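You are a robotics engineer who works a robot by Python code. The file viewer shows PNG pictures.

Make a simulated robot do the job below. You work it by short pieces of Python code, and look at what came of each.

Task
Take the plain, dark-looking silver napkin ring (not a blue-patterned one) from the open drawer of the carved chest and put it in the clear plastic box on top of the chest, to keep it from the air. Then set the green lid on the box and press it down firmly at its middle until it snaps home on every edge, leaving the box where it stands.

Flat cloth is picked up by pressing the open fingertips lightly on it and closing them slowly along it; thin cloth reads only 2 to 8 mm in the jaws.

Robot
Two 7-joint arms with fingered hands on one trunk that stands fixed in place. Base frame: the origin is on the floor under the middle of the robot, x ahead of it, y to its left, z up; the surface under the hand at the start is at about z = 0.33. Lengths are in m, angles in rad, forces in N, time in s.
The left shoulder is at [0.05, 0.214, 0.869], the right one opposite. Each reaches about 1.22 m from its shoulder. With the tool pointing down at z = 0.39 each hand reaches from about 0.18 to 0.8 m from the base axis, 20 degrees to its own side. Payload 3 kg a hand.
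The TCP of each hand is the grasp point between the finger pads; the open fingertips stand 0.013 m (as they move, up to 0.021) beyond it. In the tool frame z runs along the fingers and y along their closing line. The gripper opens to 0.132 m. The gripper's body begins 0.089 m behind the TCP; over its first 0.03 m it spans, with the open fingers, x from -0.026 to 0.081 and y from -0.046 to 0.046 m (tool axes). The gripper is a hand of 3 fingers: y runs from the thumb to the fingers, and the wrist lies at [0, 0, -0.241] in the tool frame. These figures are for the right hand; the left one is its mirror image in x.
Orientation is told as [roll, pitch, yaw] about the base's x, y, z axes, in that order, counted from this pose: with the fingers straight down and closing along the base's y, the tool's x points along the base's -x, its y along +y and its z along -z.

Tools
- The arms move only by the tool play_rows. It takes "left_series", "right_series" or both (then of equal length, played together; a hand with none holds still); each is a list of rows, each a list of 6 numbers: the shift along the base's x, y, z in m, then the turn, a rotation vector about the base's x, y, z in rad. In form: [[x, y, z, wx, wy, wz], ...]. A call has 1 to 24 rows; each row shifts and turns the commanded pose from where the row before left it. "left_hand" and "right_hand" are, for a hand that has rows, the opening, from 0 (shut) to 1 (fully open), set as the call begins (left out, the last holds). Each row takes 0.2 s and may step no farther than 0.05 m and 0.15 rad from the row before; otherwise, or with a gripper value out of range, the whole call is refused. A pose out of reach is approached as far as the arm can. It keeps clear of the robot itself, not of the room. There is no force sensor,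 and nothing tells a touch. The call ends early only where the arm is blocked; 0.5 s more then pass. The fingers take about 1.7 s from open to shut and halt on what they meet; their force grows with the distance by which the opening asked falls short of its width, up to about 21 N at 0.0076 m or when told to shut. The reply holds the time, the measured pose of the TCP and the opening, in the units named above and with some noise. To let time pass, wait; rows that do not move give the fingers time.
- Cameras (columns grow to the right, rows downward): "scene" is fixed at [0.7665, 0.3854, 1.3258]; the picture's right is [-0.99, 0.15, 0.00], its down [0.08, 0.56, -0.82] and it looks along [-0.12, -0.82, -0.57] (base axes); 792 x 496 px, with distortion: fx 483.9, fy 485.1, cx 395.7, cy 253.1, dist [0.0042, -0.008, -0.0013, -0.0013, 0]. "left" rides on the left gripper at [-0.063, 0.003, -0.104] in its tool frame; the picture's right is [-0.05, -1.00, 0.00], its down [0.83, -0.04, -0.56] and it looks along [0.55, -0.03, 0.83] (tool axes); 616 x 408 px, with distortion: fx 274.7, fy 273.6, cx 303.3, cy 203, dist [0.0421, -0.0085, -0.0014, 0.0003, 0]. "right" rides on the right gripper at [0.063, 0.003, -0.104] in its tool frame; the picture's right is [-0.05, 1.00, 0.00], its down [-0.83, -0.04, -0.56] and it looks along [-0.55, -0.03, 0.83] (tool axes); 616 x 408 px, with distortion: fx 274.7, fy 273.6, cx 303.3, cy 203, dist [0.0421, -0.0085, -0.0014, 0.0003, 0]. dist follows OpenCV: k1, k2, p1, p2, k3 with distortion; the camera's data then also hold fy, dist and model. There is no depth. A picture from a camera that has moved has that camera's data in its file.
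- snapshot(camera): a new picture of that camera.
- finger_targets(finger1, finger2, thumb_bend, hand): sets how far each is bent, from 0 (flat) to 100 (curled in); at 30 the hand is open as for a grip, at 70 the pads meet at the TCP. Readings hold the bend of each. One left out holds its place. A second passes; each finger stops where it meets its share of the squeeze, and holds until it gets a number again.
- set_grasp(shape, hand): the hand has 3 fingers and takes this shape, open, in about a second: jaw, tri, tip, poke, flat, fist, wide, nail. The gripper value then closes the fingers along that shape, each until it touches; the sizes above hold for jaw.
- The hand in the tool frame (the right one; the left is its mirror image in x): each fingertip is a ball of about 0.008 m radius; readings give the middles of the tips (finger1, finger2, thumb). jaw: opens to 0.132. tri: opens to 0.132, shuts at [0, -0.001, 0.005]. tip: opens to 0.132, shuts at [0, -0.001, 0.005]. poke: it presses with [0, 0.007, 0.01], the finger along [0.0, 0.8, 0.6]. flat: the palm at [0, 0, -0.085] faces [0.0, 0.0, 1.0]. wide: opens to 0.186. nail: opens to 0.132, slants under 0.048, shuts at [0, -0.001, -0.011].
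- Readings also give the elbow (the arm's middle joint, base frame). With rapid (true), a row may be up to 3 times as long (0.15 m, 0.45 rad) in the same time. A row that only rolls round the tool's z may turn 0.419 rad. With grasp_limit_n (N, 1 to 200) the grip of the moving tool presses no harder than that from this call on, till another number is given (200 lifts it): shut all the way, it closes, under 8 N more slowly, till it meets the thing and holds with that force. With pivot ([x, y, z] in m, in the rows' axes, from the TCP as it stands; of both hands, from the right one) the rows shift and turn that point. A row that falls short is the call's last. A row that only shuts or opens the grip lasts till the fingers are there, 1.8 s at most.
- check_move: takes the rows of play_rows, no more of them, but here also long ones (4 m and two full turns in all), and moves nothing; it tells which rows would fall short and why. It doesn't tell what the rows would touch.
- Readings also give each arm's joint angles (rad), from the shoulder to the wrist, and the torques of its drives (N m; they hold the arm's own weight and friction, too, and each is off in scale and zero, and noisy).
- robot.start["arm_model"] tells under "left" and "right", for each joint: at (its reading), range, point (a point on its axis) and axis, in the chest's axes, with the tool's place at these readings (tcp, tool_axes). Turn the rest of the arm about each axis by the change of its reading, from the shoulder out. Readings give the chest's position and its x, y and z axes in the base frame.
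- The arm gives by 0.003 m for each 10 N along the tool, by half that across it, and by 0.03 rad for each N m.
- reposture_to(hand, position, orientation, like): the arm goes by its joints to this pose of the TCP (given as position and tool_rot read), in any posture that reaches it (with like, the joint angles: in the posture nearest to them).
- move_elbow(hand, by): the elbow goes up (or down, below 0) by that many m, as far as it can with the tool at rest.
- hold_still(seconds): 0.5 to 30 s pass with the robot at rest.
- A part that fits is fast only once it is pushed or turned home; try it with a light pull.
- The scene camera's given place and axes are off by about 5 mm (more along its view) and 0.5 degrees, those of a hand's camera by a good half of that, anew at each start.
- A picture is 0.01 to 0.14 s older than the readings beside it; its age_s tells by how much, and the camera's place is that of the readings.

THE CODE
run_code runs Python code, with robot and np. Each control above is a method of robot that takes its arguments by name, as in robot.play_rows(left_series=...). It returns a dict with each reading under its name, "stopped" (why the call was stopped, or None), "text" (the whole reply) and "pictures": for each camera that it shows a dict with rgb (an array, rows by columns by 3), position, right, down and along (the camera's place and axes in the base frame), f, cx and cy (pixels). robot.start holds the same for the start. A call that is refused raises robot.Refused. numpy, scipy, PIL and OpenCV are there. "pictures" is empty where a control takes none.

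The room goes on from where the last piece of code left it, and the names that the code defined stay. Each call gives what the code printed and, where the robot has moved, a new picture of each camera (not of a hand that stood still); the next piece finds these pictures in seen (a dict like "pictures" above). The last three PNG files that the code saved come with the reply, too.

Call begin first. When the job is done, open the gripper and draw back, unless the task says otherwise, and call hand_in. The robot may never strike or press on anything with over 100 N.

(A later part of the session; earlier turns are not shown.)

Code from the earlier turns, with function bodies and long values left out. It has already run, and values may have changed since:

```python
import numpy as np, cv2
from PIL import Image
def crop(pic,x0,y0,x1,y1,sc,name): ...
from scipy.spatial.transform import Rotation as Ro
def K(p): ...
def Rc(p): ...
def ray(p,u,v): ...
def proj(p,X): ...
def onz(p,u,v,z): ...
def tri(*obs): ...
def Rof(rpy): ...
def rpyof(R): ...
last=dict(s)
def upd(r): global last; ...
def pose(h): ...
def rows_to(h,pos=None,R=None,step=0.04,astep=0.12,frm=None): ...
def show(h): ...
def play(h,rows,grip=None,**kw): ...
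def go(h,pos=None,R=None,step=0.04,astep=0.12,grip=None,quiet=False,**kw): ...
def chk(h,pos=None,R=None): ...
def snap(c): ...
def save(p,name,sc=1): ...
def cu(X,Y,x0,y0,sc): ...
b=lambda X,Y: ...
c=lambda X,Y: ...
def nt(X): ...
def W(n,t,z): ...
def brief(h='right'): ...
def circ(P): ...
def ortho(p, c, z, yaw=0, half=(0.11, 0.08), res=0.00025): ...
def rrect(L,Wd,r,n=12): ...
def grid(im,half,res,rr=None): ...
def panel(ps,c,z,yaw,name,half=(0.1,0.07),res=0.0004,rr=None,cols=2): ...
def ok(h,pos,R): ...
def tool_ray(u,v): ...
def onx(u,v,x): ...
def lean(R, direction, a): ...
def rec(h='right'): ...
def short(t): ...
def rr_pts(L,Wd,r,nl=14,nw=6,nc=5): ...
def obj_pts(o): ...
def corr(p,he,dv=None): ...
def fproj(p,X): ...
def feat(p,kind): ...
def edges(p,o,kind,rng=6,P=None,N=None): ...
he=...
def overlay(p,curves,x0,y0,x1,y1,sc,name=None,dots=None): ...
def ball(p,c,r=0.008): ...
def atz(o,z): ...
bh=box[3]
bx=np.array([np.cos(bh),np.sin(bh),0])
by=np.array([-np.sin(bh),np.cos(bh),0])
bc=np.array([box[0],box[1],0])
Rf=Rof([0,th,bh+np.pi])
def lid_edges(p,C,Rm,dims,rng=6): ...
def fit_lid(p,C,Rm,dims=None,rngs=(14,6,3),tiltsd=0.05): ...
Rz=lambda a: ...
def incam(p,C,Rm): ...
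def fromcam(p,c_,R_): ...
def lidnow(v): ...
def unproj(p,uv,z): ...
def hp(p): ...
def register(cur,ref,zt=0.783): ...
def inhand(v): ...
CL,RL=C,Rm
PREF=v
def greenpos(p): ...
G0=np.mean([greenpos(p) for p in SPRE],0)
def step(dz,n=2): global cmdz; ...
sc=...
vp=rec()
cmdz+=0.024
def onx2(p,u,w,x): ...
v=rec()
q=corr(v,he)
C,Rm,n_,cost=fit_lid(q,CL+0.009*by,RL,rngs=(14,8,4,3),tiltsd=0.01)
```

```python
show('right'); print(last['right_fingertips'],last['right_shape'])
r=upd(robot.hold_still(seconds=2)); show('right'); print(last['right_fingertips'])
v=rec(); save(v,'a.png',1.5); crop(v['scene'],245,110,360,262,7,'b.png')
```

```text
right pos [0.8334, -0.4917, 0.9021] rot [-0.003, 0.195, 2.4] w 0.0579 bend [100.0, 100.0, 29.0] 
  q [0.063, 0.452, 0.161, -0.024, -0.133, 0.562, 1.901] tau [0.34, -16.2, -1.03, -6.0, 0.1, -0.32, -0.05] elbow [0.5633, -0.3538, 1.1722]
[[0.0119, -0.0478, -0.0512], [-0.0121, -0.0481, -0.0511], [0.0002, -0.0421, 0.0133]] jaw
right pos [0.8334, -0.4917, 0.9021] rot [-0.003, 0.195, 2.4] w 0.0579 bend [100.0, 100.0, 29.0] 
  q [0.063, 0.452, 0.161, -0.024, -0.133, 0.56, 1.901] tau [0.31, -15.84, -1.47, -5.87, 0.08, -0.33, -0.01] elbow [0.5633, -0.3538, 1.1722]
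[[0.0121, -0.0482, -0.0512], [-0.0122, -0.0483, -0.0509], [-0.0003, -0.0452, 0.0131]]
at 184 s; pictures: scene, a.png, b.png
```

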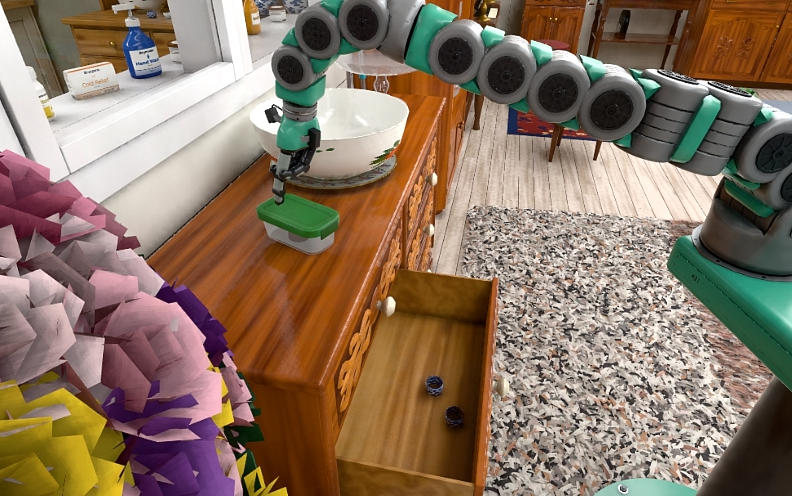

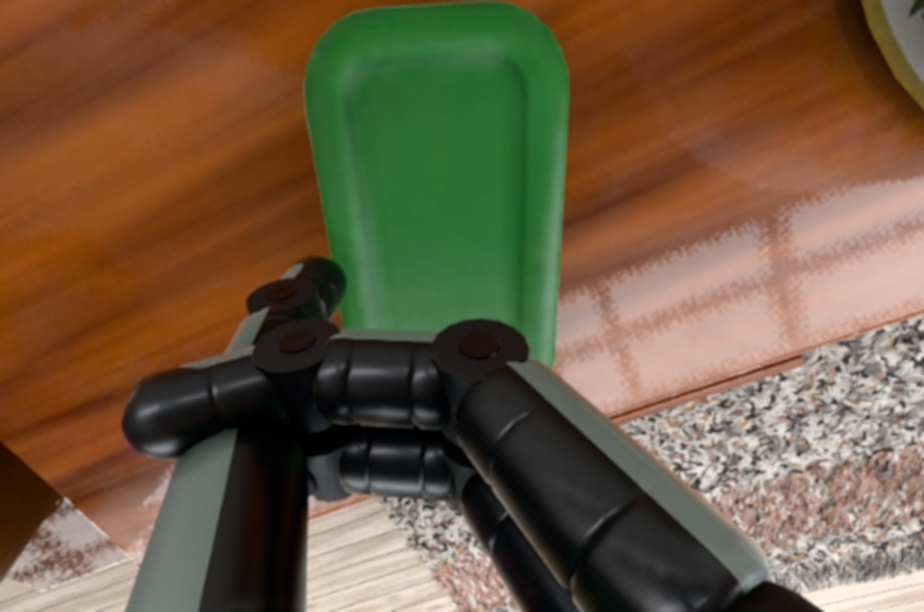

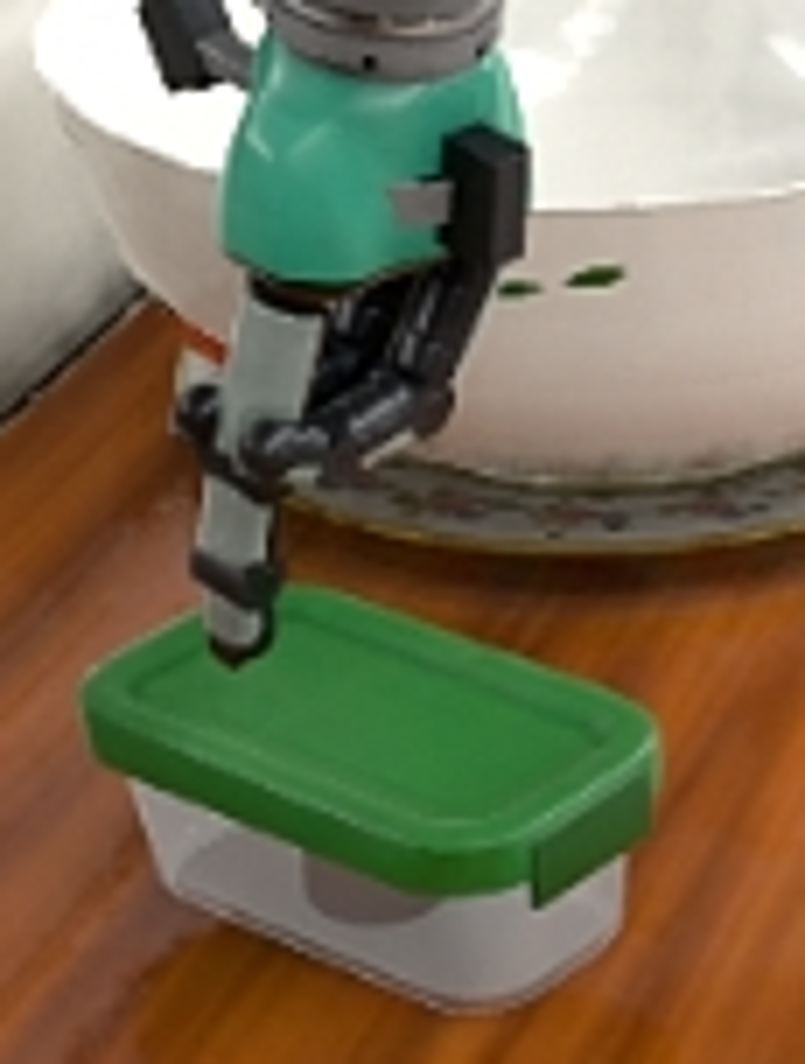

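```python
r=go('right',[0.79,-0.46,0.95],None,step=0.006,grasp_limit_n=200)
print(last['right_fingertips'])
r=upd(robot.finger_targets(finger1=100,finger2=100,thumb_bend=0,hand='right')); print(last['right_bend'],last['right_fingertips'])
r=upd(robot.finger_targets(finger1=30,finger2=30,hand='right')); print(last['right_bend'],last['right_fingertips'])
v=rec(); save(v,'a.png',1.5)
```

```text
right pos [0.7892, -0.46, 0.9502] rot [-0.003, 0.195, 2.4] w 0.0579 bend [100.0, 100.0, 29.0] 
  q [0.009, 0.34, 0.182, 0.11, -0.262, 0.49, 1.974] tau [0.07, -15.18, -3.53, -3.36, 0.14, -0.78, -0.08] elbow [0.513, -0.3386, 1.2659]
[[0.0121, -0.0482, -0.0512], [-0.0121, -0.0498, -0.0505], [-0.0003, -0.0452, 0.0131]]
[100.0, 100.0, 30.0] [[0.0117, -0.0478, -0.0599], [-0.0119, -0.0481, -0.0603], [0.0, -0.0506, 0.0113]]
[100.0, 100.0, 28.0] [[0.0116, -0.0533, -0.059], [-0.0121, -0.0536, -0.0589], [0.0, -0.0633, 0.0099]]
at 191 s; pictures: scene, right, a.png
```

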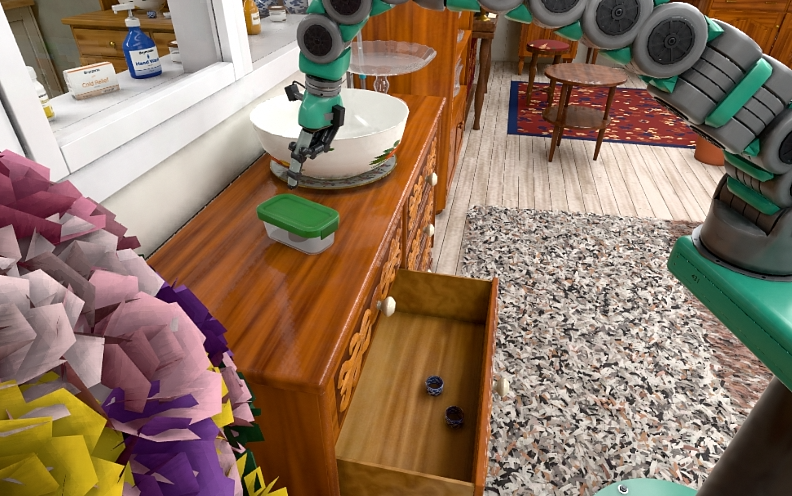

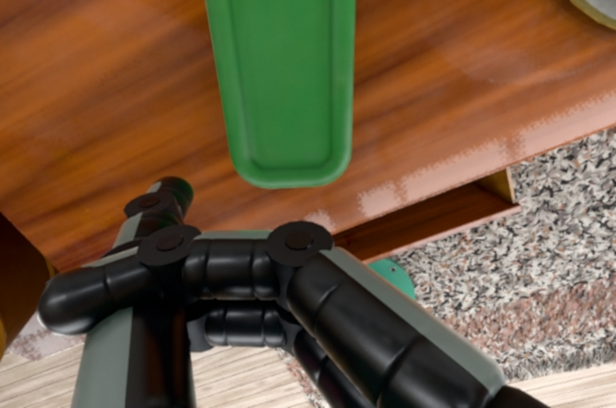

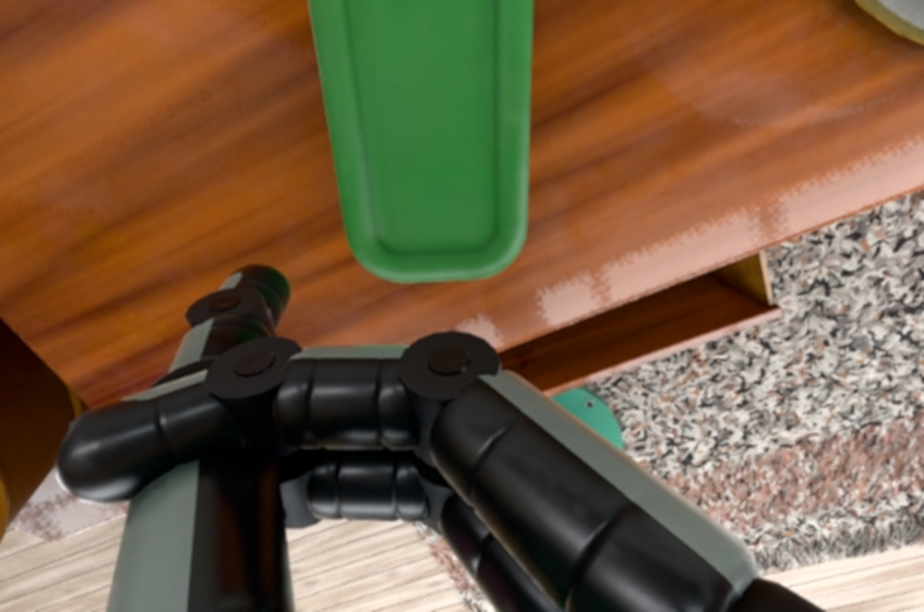

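```python
def fs(tag): print(tag,last['right_shape'],last['right_bend'],last['right_fingertips'],last['right_width'])
r=upd(robot.set_grasp(shape='fist',hand='right')); fs('fist')
r=upd(robot.finger_targets(thumb_bend=0,hand='right')); fs('thumb0')
r=upd(robot.hold_still(seconds=1.5)); fs('wait')
v=rec(); save(v,'a.png',1.5)
```

```text
fist fist [100.0, 100.0, 100.0] [[0.0117, -0.0368, -0.0752], [-0.0117, -0.0351, -0.0789], [-0.0005, 0.0221, -0.012]] 0.0003
thumb0 fingers [100.0, 100.0, 31.0] [[0.0121, -0.0338, -0.0796], [-0.0122, -0.0353, -0.0793], [0.0, -0.0003, 0.0074]] 0.0788
wait fingers [100.0, 100.0, 18.0] [[0.0121, -0.0348, -0.0832], [-0.0122, -0.0362, -0.0816], [0.0001, -0.0292, 0.0139]] 0.0829
at 196 s; pictures: scene, right, a.png
```

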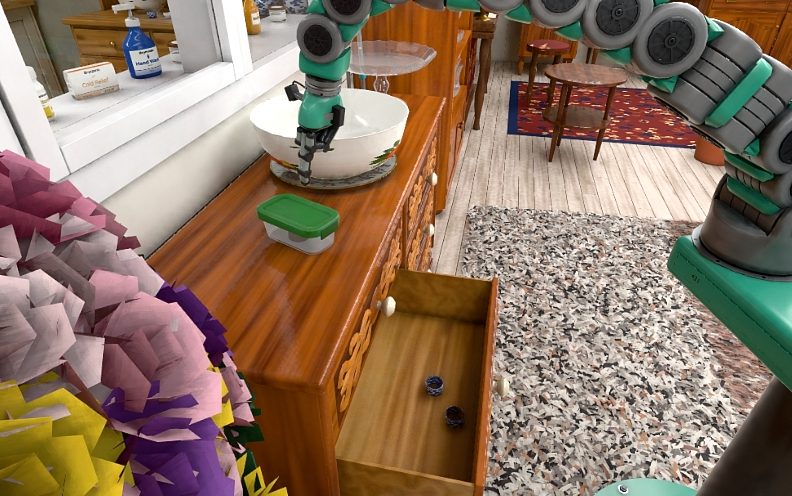

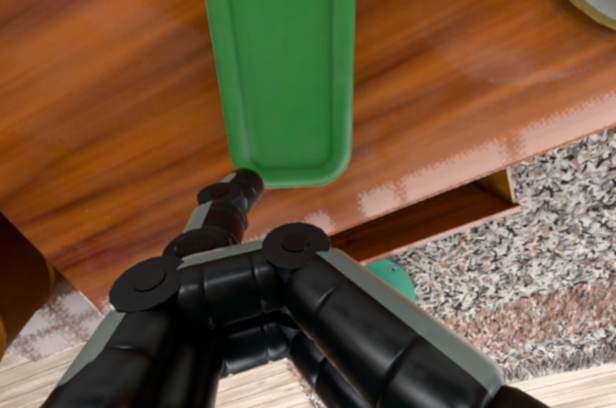

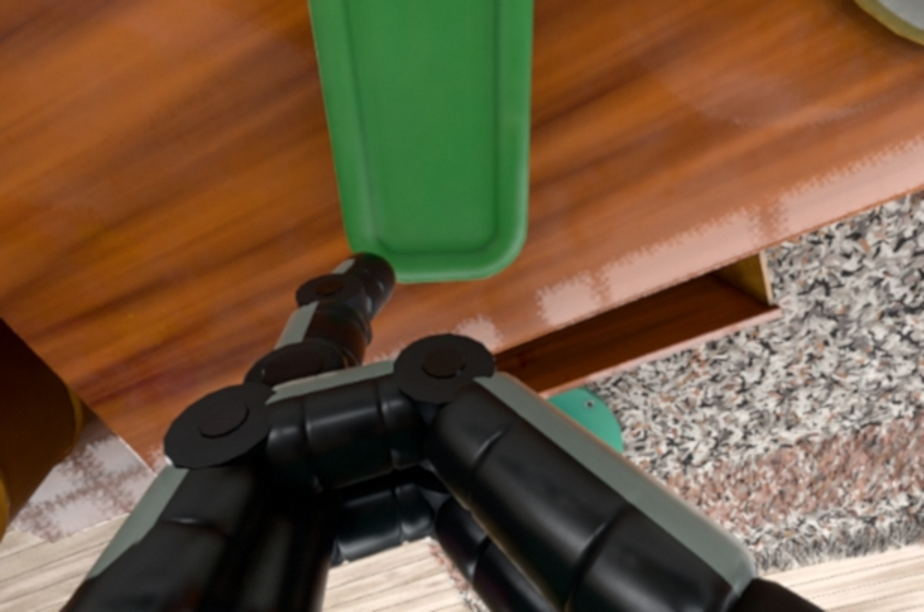

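```python
for i in range(4):
    r=upd(robot.hold_still(seconds=2)); fs('wait')
v=rec(); save(v,'a.png',1.5)
```

```text
wait fingers [100.0, 100.0, 17.0] [[0.0115, -0.0344, -0.0864], [-0.0117, -0.0355, -0.0865], [-0.0001, -0.0483, 0.0131]] 0.0849
wait fingers [100.0, 100.0, 4.0] [[0.0117, -0.0361, -0.0895], [-0.0117, -0.0364, -0.0903], [0.001, -0.0933, -0.0069]] 0.0861
wait fingers [100.0, 100.0, 4.0] [[0.0117, -0.0361, -0.0895], [-0.0117, -0.0364, -0.0903], [0.001, -0.0933, -0.0069]] 0.086
wait fingers [100.0, 100.0, 4.0] [[0.0117, -0.0361, -0.0895], [-0.0117, -0.0364, -0.0903], [0.001, -0.0933, -0.0069]] 0.086
at 204 s; pictures: scene, right, a.png
```

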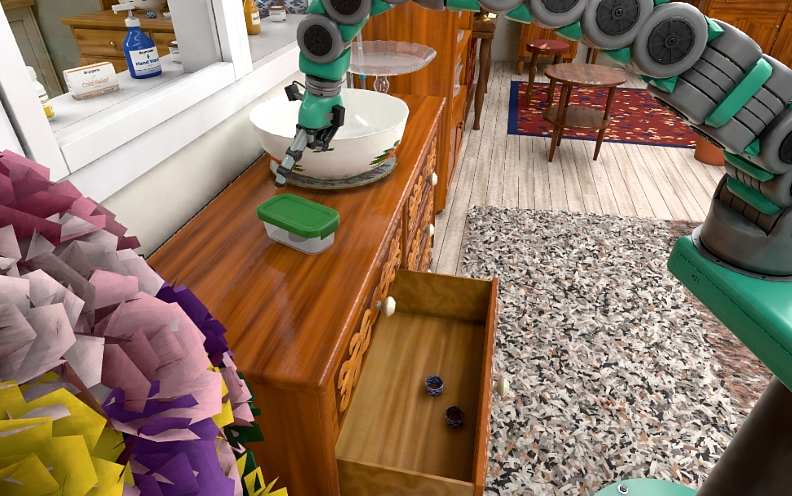

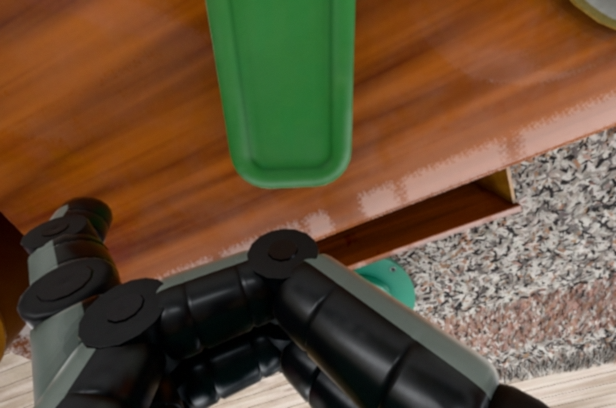

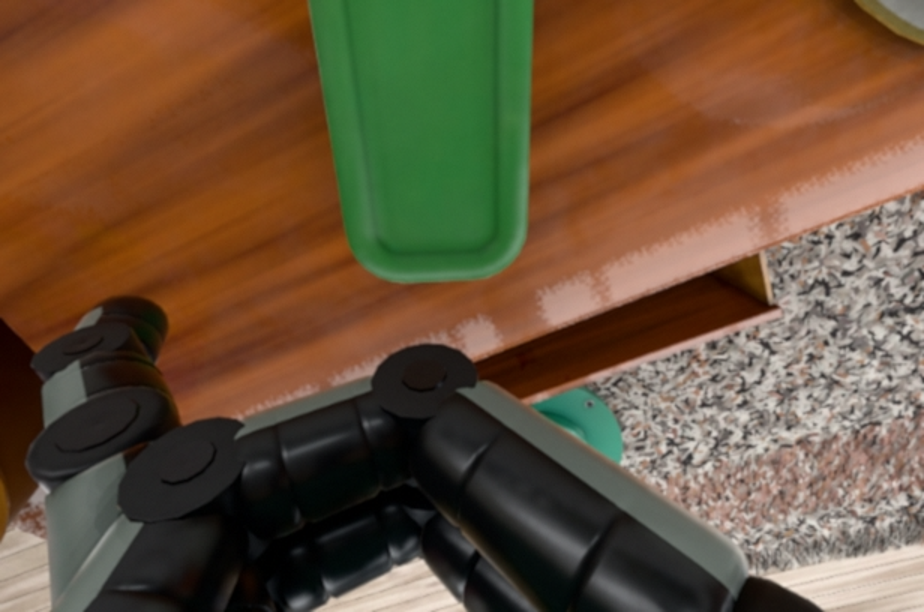

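```python
r=upd(robot.finger_targets(finger1=30,finger2=30,hand='right')); fs('open')
for i in range(3):
    r=upd(robot.hold_still(seconds=2)); fs('wait')
v=rec(); save(v,'a.png',1.5)
```

```text
open fingers [100.0, 100.0, 6.0] [[0.0118, -0.0417, -0.0844], [-0.0122, -0.0444, -0.0841], [0.0001, -0.0919, -0.0059]] 0.0786
wait fingers [100.0, 100.0, 6.0] [[0.0118, -0.0427, -0.0837], [-0.0122, -0.0444, -0.0841], [0.0001, -0.0919, -0.0059]] 0.0786
wait fingers [100.0, 100.0, 6.0] [[0.0118, -0.0427, -0.0837], [-0.0122, -0.0444, -0.0841], [0.0001, -0.0919, -0.0059]] 0.0786
wait fingers [100.0, 100.0, 6.0] [[0.0118, -0.0427, -0.0837], [-0.0122, -0.0444, -0.0841], [0.0001, -0.0919, -0.0059]] 0.0785
at 211 s; pictures: scene, right, a.png
```

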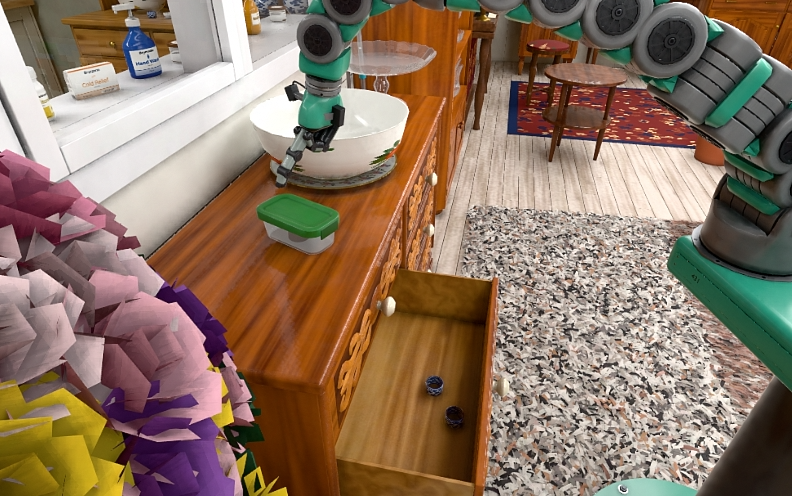

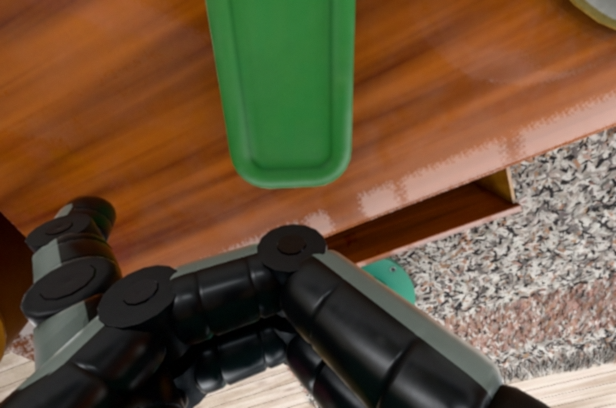

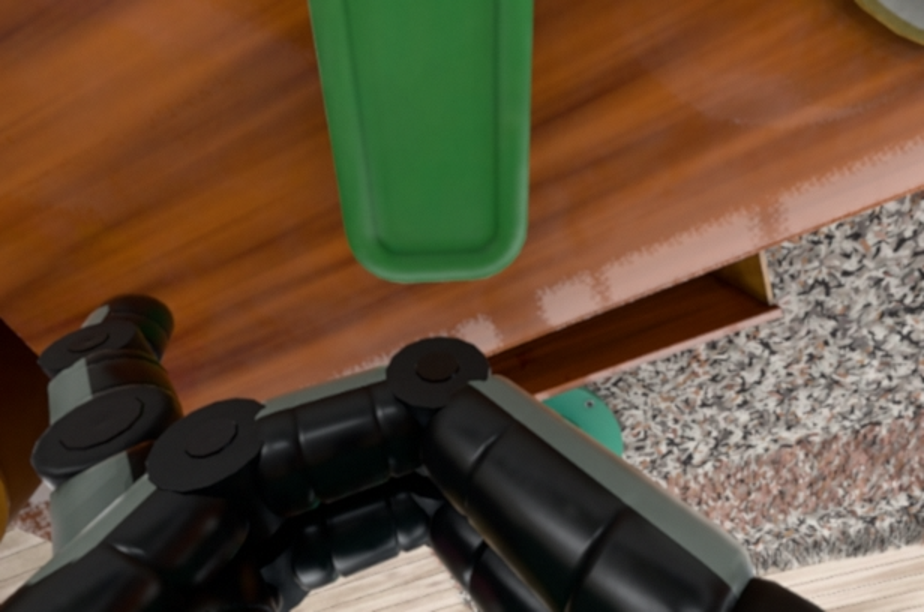

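```python
r=upd(robot.set_grasp(shape='wide',hand='right')); fs('wide')
for i in range(3):
    r=upd(robot.hold_still(seconds=2)); fs('wait')
v=rec(); save(v,'a.png',1.5); crop(v['scene'],255,70,375,200,7,'b.png')
```

```text
wide wide [100.0, 100.0, 16.0] [[0.0119, -0.0475, -0.0781], [-0.0117, -0.0479, -0.077], [0.0007, -0.0847, -0.0015]] 0.0706
wait wide [100.0, 100.0, 16.0] [[0.0119, -0.0475, -0.0781], [-0.0117, -0.0479, -0.077], [-0.0004, -0.0864, -0.002]] 0.0706
wait wide [100.0, 100.0, 16.0] [[0.0119, -0.0475, -0.0781], [-0.0117, -0.0479, -0.077], [0.0001, -0.0851, -0.0021]] 0.0706
wait wide [100.0, 100.0, 16.0] [[0.0119, -0.0475, -0.0781], [-0.0117, -0.0479, -0.077], [0.0001, -0.0851, -0.0021]] 0.0705
at 218 s; pictures: scene, right, a.png, b.png
```

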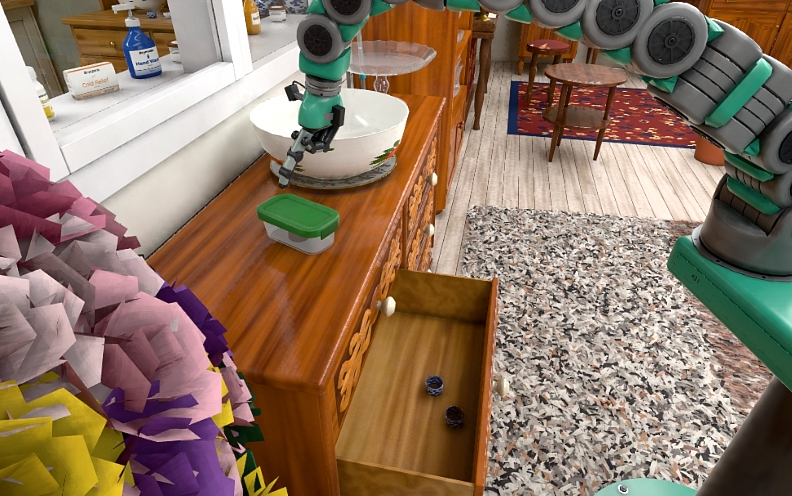

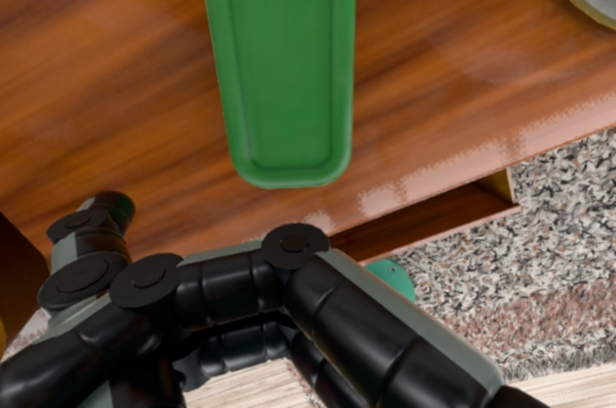

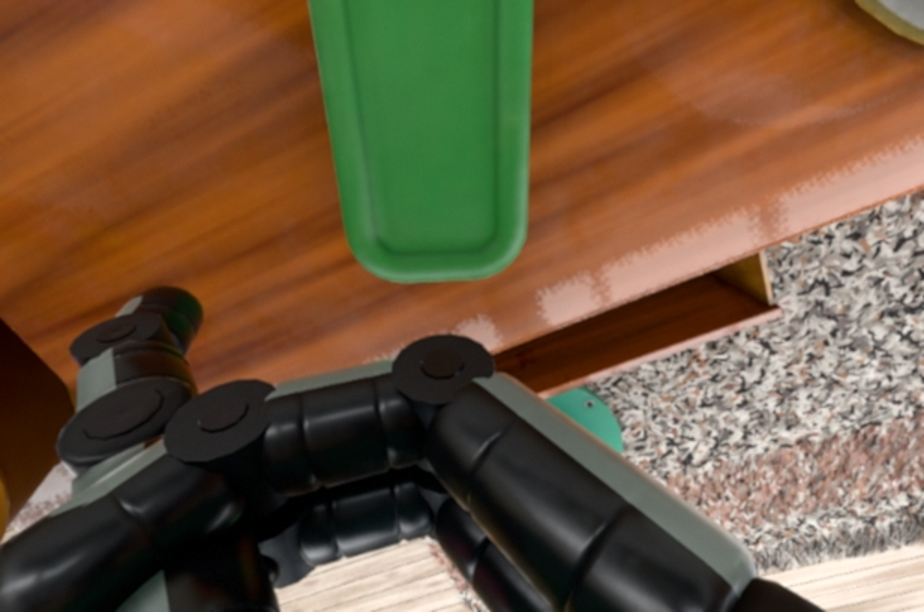

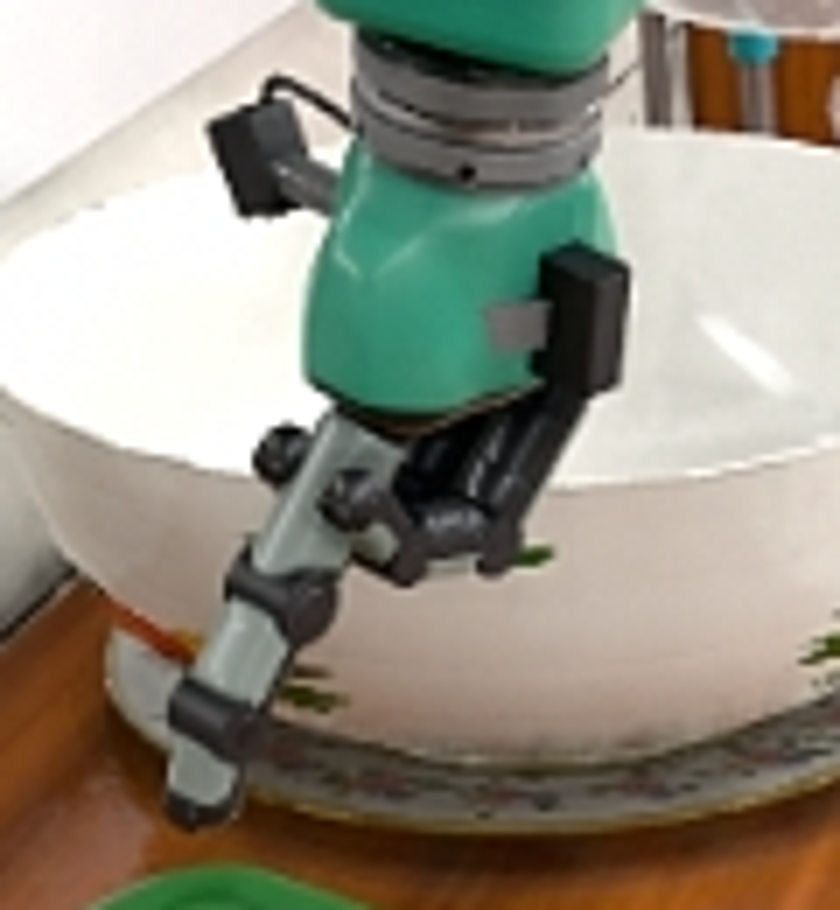

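```python
def free(): return min(last['right_fingertips'][0][1],last['right_fingertips'][1][1])>0.0
r=upd(robot.set_grasp(shape='flat',hand='right')); fs('flat')
r=upd(robot.hold_still(seconds=2)); fs('wait')
if not free():
    r=upd(robot.set_grasp(shape='jaw',hand='right')); fs('jaw')
    r=play('right',[[0,0,0,0,0,0]]*10,grip=1.0,grasp_limit_n=200); fs('open')
    r=upd(robot.hold_still(seconds=3)); fs('wait')
v=rec(); save(v,'a.png',1.5); crop(v['scene'],255,70,375,200,7,'b.png')
```

```text
flat flat [72.0, 71.0, 16.0] [[0.0126, -0.0018, 0.0102], [-0.0118, -0.001, 0.0097], [0.0003, 0.0144, 0.0056]] 0.1262
wait flat [68.0, 67.0, 16.0] [[0.012, 0.0041, 0.0132], [-0.012, 0.0045, 0.0133], [-0.0006, 0.019, 0.0026]] 0.1262
at 223 s; pictures: scene, right, a.png, b.png
```

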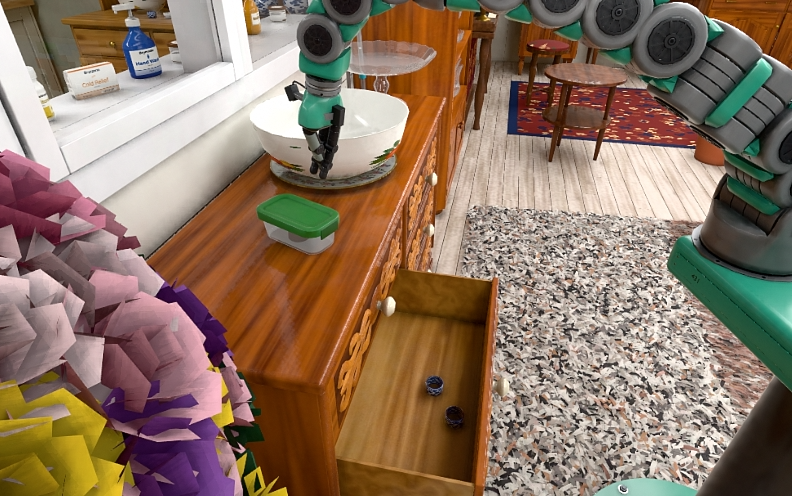

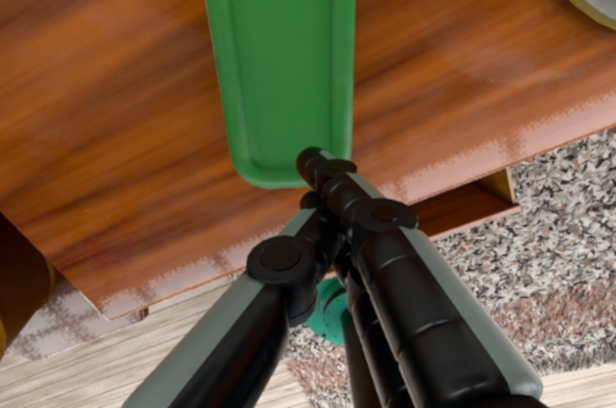

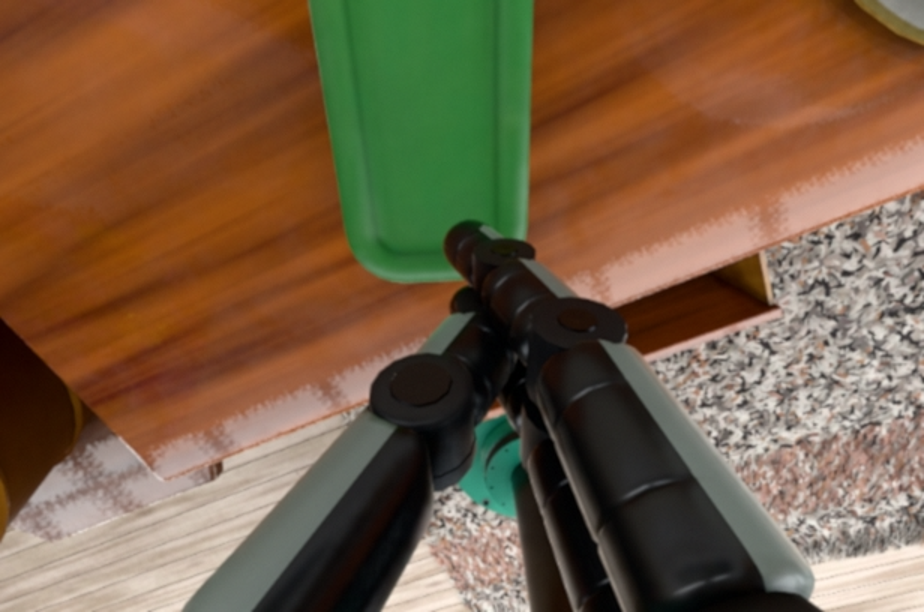

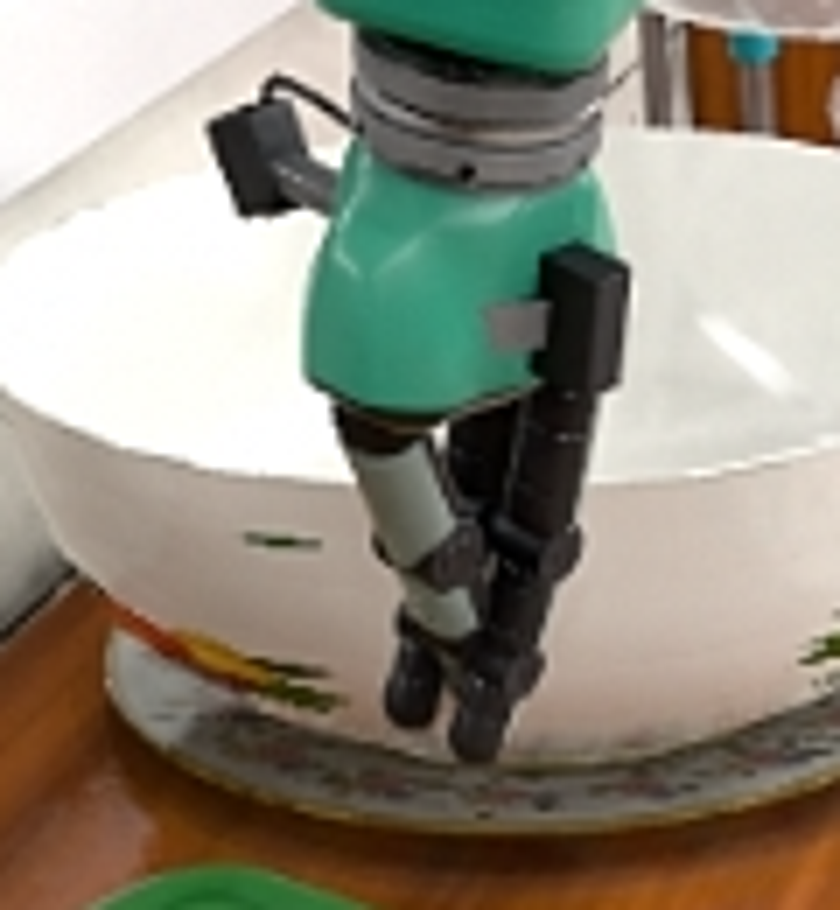

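```python
def free(): return min(last['right_fingertips'][0][1],last['right_fingertips'][1][1])-last['right_fingertips'][2][1]>0.02
r=upd(robot.hold_still(seconds=3)); fs('wait')
r=upd(robot.set_grasp(shape='jaw',hand='right')); fs('jaw')
r=upd(robot.hold_still(seconds=3)); fs('wait')
if not free():
    r=upd(robot.set_grasp(shape='wide',hand='right')); fs('wide')
    r=upd(robot.hold_still(seconds=3)); fs('wait')
```

```text
wait flat [68.0, 67.0, 16.0] [[0.012, 0.0041, 0.0132], [-0.012, 0.0045, 0.0133], [0.0006, 0.0195, 0.0031]] 0.1262
jaw jaw [32.0, 32.0, 29.0] [[0.0123, 0.0695, 0.0067], [-0.0121, 0.0714, 0.0077], [-0.0002, -0.0711, 0.0072]] 0.132
wait jaw [30.0, 30.0, 30.0] [[0.012, 0.0742, 0.0043], [-0.0118, 0.0748, 0.0056], [0.0001, -0.0752, 0.0038]] 0.1317
at 230 s; pictures: scene, right
```

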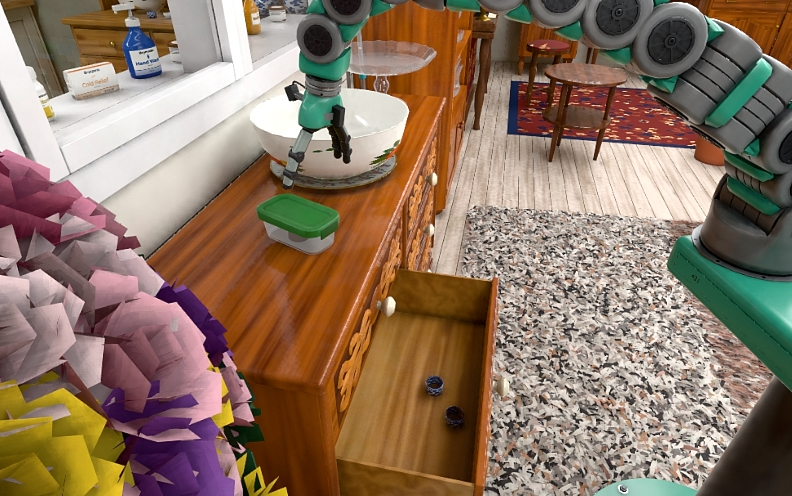

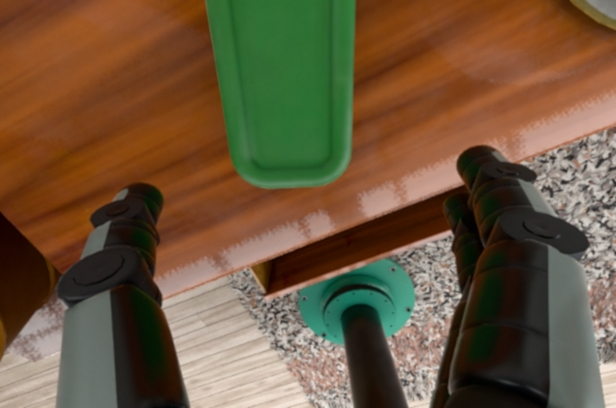

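```python
c2=np.array([C[0],C[1],0])
r=go('right',c2+[0,0,0.90],Rf,step=0.006,astep=0.02,grip=1.0)
v=rec(); q=corr(v,he); C,Rm,n_,cost=fit_lid(q,C,Rm,rngs=(8,4,3),tiltsd=0.01); print(C,(C-bc)@bx,(C-bc)@by,np.degrees(Ro.from_matrix(Rz(-bh)@Rm).as_euler('xyz')),n_,cost)
c2=np.array([C[0],C[1],0])-0.002*by
r=go('right',c2+[0,0,0.865],Rf,step=0.003)
r=go('right',c2+[0,0,0.844],Rf,step=0.002)
v=rec(); crop(v['scene'],245,160,360,262,9,'a.png')
```

```text
right pos [0.8345, -0.4882, 0.9017] rot [0.002, 0.248, 2.401] w 0.1317 bend [30.0, 30.0, 30.0] 
  q [0.021, 0.421, 0.178, 0.03, -0.195, 0.504, 1.927] tau [-0.11, -17.35, -2.23, -4.45, 0.15, -0.59, -0.07] elbow [0.5524, -0.3436, 1.1935]
[ 0.8369 -0.489   0.8472] 0.0023835926784283503 0.009148397897149755 [-0.1927  0.0077  0.1487] 92 9.169197599194158
right pos [0.8366, -0.4909, 0.8641] rot [-0.003, 0.255, 2.401] w 0.1317 bend [30.0, 30.0, 30.0] 
  q [0.01, 0.424, 0.192, 0.054, -0.195, 0.466, 1.93] tau [0.4, -16.28, -2.24, -6.56, 0.06, -0.44, -0.06] elbow [0.5563, -0.3451, 1.1772]
right pos [0.8352, -0.4905, 0.8457] rot [0.001, 0.246, 2.402] w 0.1317 bend [30.0, 30.0, 30.0] 
  q [0.005, 0.429, 0.195, 0.061, -0.195, 0.454, 1.934] tau [0.28, -15.08, -1.84, -5.3, 0.05, -0.35, -0.1] elbow [0.5569, -0.344, 1.1662]
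at 238 s; pictures: scene, right, a.png
```

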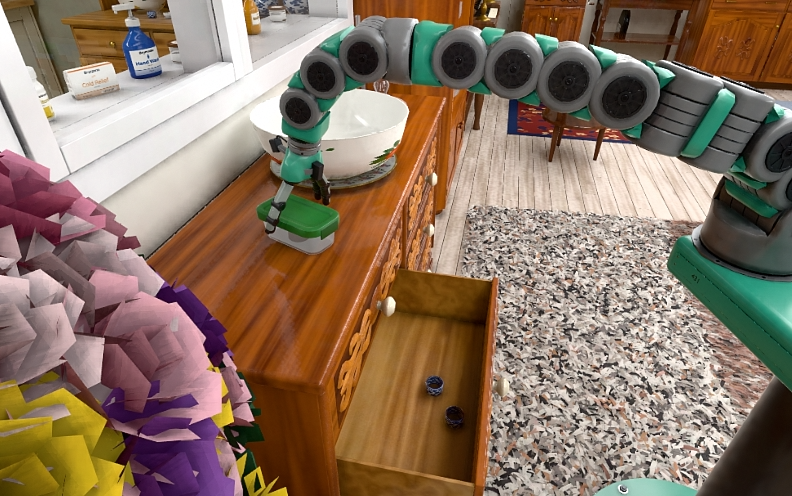

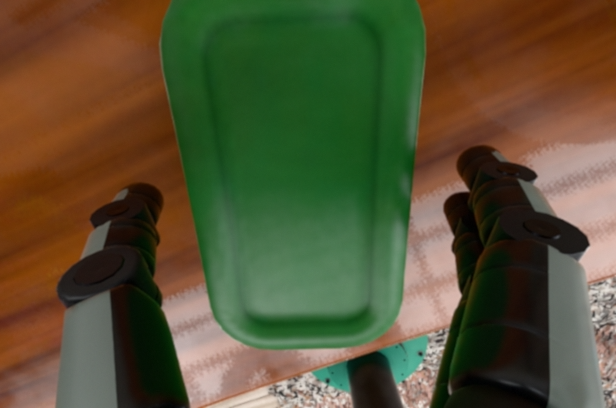

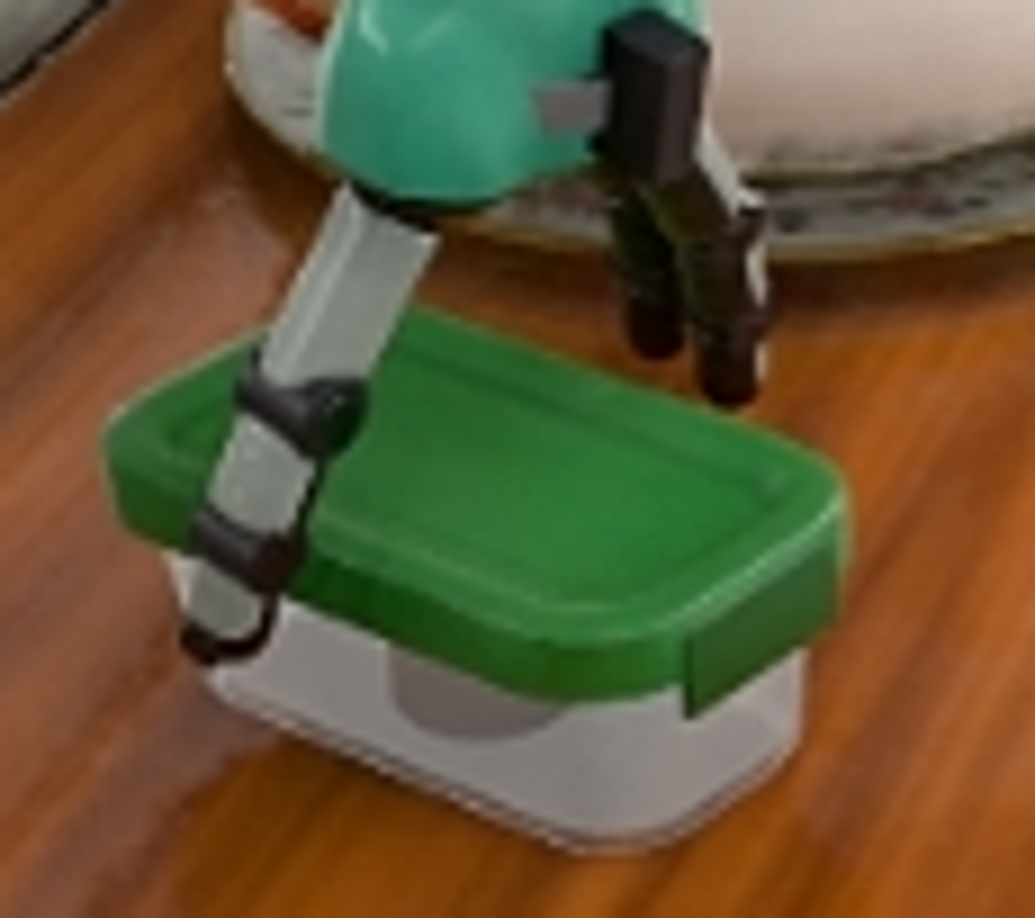

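```python
r=play('right',[[0,0,-0.001,0,0,0]])
r=play('right',[[0,0,0,0,0,0]],grip=0.0,grasp_limit_n=7); r=play('right',[[0,0,0,0,0,0]]*5); fs('grip')
v=rec(); q=corr(v,he); C,Rm,n_,cost=fit_lid(q,C,Rm,rngs=(10,5,3),tiltsd=0.005); print(C,(C-bc)@bx,(C-bc)@by,np.degrees(Ro.from_matrix(Rz(-bh)@Rm).as_euler('xyz')),n_,cost)
LC=incam(q,C,Rm)
d=bc-np.array([C[0],C[1],0])
r=play('right',[[d[0]/10,d[1]/10,0,0,0,0]]*10); v=rec(); lidnow(v); print(greenpos(v['scene'])-G0)
A0=v
crop(v['scene'],245,160,360,262,9,'a.png')
```

```text
grip jaw [43.0, 44.0, 42.0] [[0.0128, 0.0528, 0.0061], [-0.012, 0.0519, 0.0052], [-0.0005, -0.0578, 0.0038]] 0.091
[ 0.8354 -0.4877  0.849 ] 0.0003293946214951663 0.00914134223195482 [ 0.074  -0.1179 -0.1795] 65 14.114022941347212
lid off mm 0.73 0.12 z 0.8471 rpy deg [ 0.1885 -0.209  -0.234 ]
[-0.4338 -0.4061 -0.7673  0.2235]
at 244 s; pictures: scene, right, a.png
```

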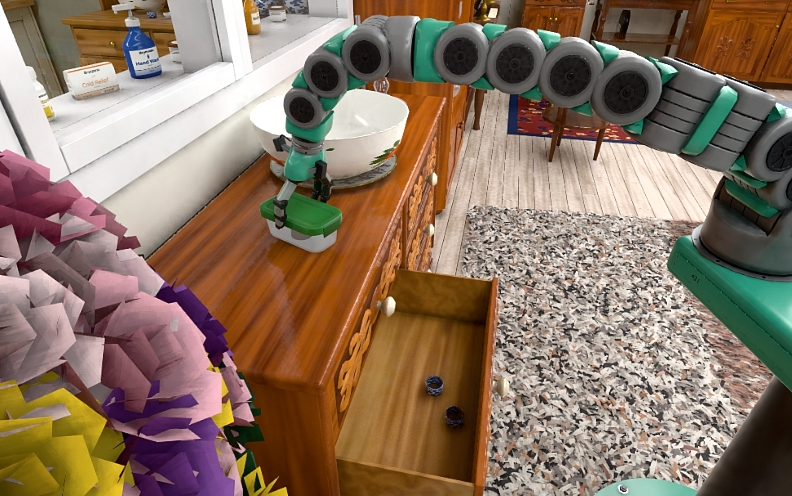

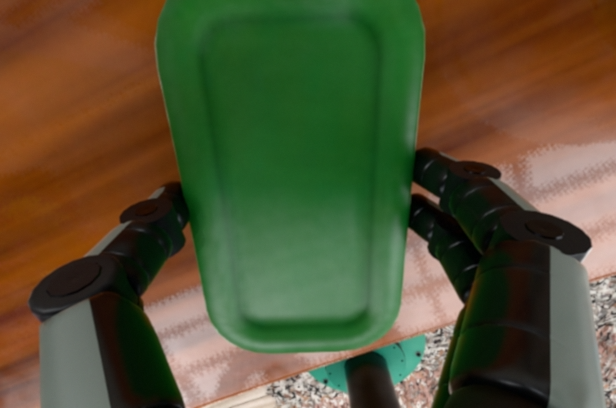

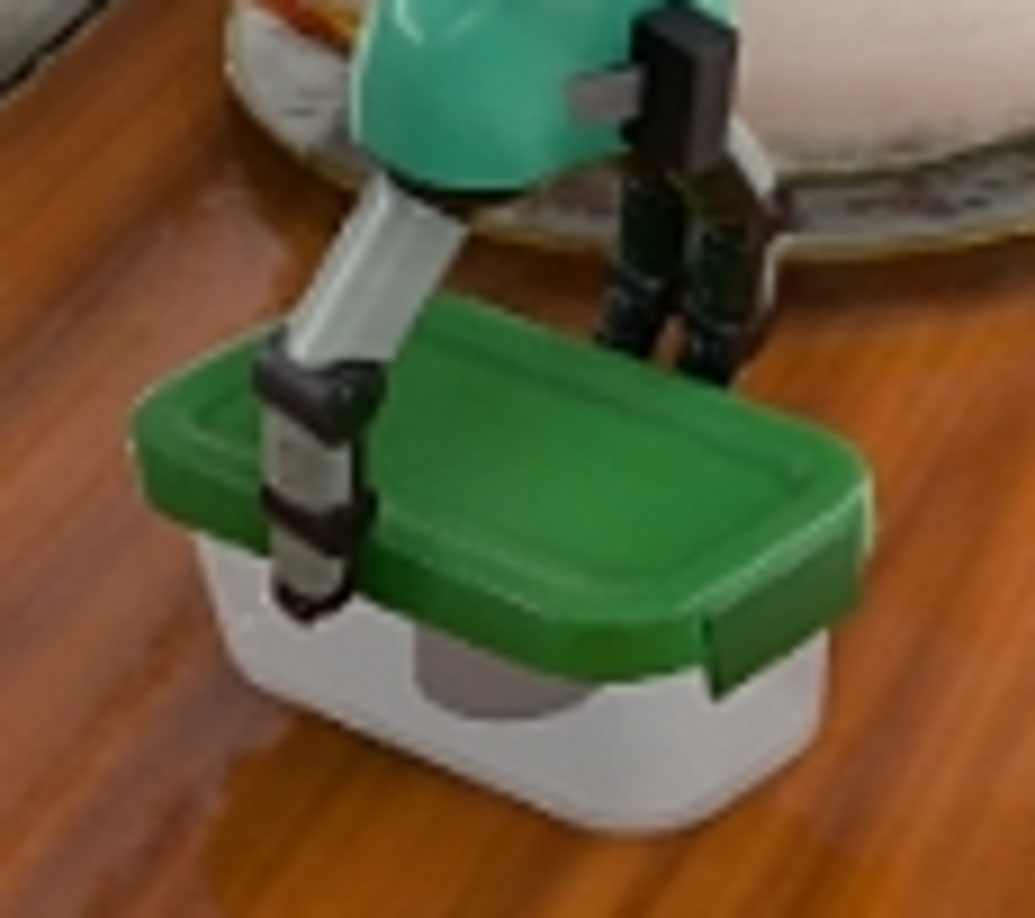

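```python
g0=greenpos(A0['scene'])
r=play('right',[[0,0,0.001,0,0,0]]*5); r=upd(robot.hold_still(seconds=1.5)); v=rec(); lidnow(v); print(greenpos(v['scene'])-g0); A1=v
ims=[np.array(Image.fromarray(np.asarray(x['scene']['rgb']).astype(np.uint8)).crop((255,190,350,260)).resize((760,560),Image.BICUBIC)) for x in (A0,A1)]
im=np.hstack(ims); im[int((251.5-190)*8),::4]=(0,255,255); im[int((235-190)*8),::4]=(0,255,255)
Image.fromarray(im).save('a.png')
```

```text
lid off mm -0.09 0.54 z 0.8522 rpy deg [ 0.103  -0.2183 -0.2046]
[-1.9288 -1.8556 -2.1348 -1.7497]
at 247 s; pictures: scene, right, a.png
```

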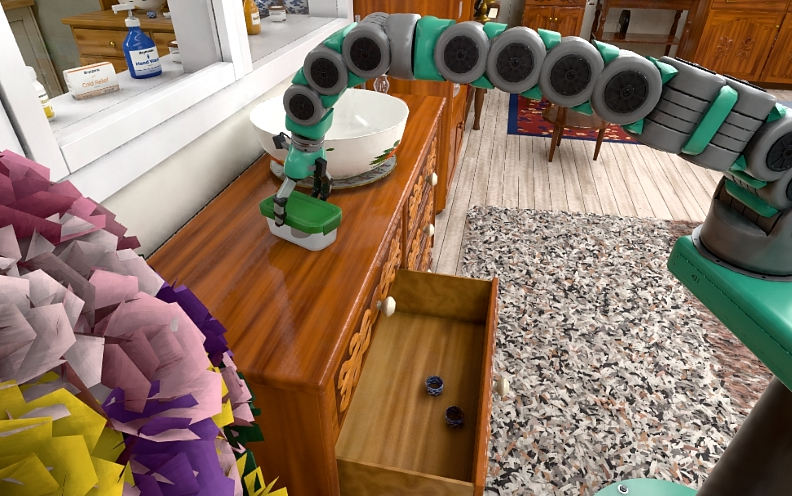

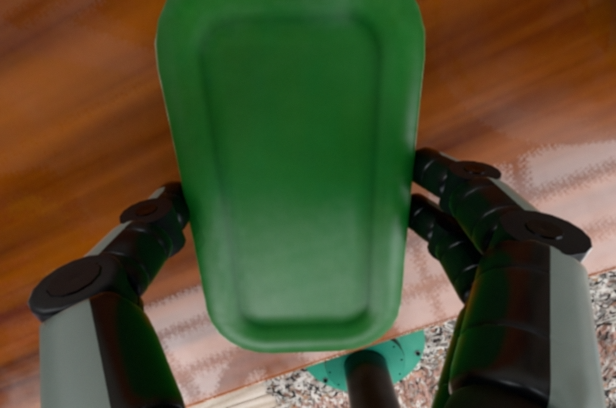

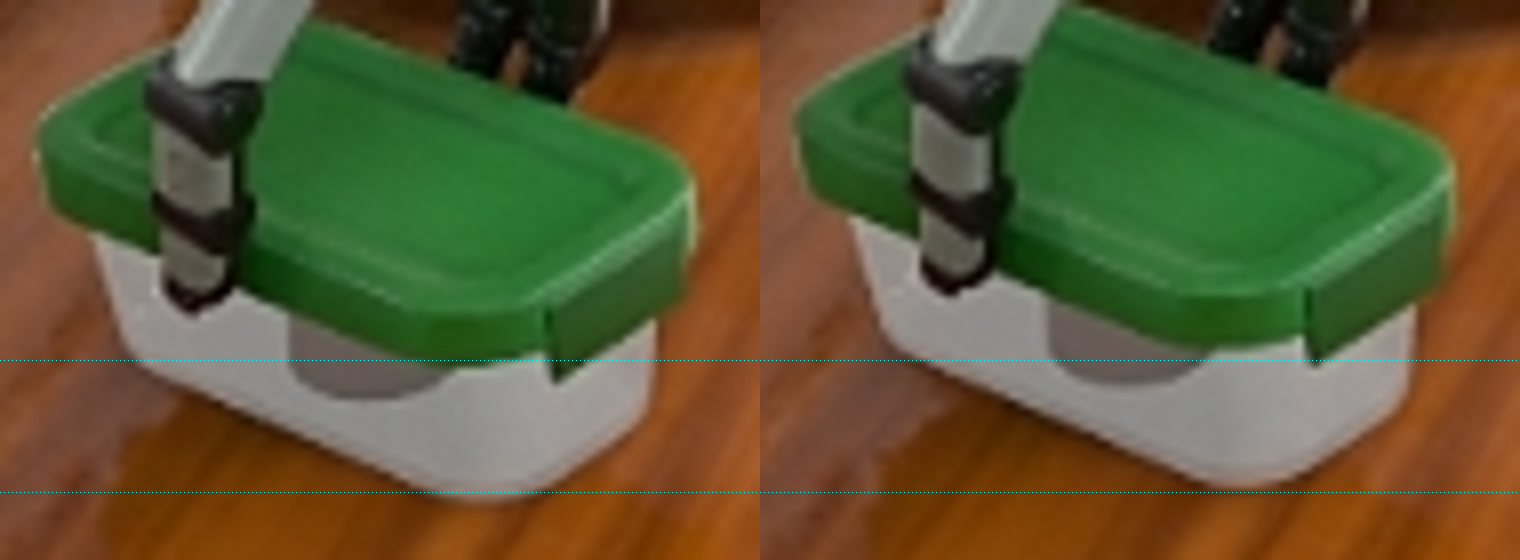

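```python
r=play('right',[[0,0,-0.001,0,0,0]]*6); v=rec(); print(greenpos(v['scene'])-G0); lidnow(v)
r=play('right',[[0,0,0,0,0,0]]*7,grip=1.0); fs('open'); v=rec(); print(greenpos(v['scene'])-G0)
r=play('right',[[0,0,0.003,0,0,0]]*20); brief()
v=rec(); q=corr(v,he); C,Rm,n_,cost=fit_lid(q,CL,RL,rngs=(8,4,3),tiltsd=0.02); print(C,(C-bc)@bx,(C-bc)@by,np.degrees(Ro.from_matrix(Rz(-bh)@Rm).as_euler('xyz')),n_,cost)
print(greenpos(v['scene'])-G0)
crop(v['scene'],245,160,360,262,9,'a.png')
```

```text
[-0.2646 -0.2054 -0.6938  0.3197]
lid off mm 0.49 0.65 z 0.8485 rpy deg [ 0.1021 -0.1436 -0.2121]
open jaw [29.0, 30.0, 31.0] [[0.0118, 0.0744, 0.0059], [-0.0122, 0.0741, 0.0048], [-0.0013, -0.0754, 0.0033]] 0.1304
[-0.846   0.0249 -0.6374  0.027 ]
[ 0.83   -0.4977  0.9015] [0.001 0.246 2.402] [ 0.016  0.419  0.19   0.031 -0.201  0.503  1.908] t 255.5 w 0.1304
[ 0.8309 -0.4941  0.8464] 0.001318513866107043 0.0013710255566728282 [-0.0815  0.0496 -0.0798] 92 8.637916500914331
[ 0.059   0.0472 -0.6192  0.0301]
at 256 s; pictures: scene, right, a.png
```

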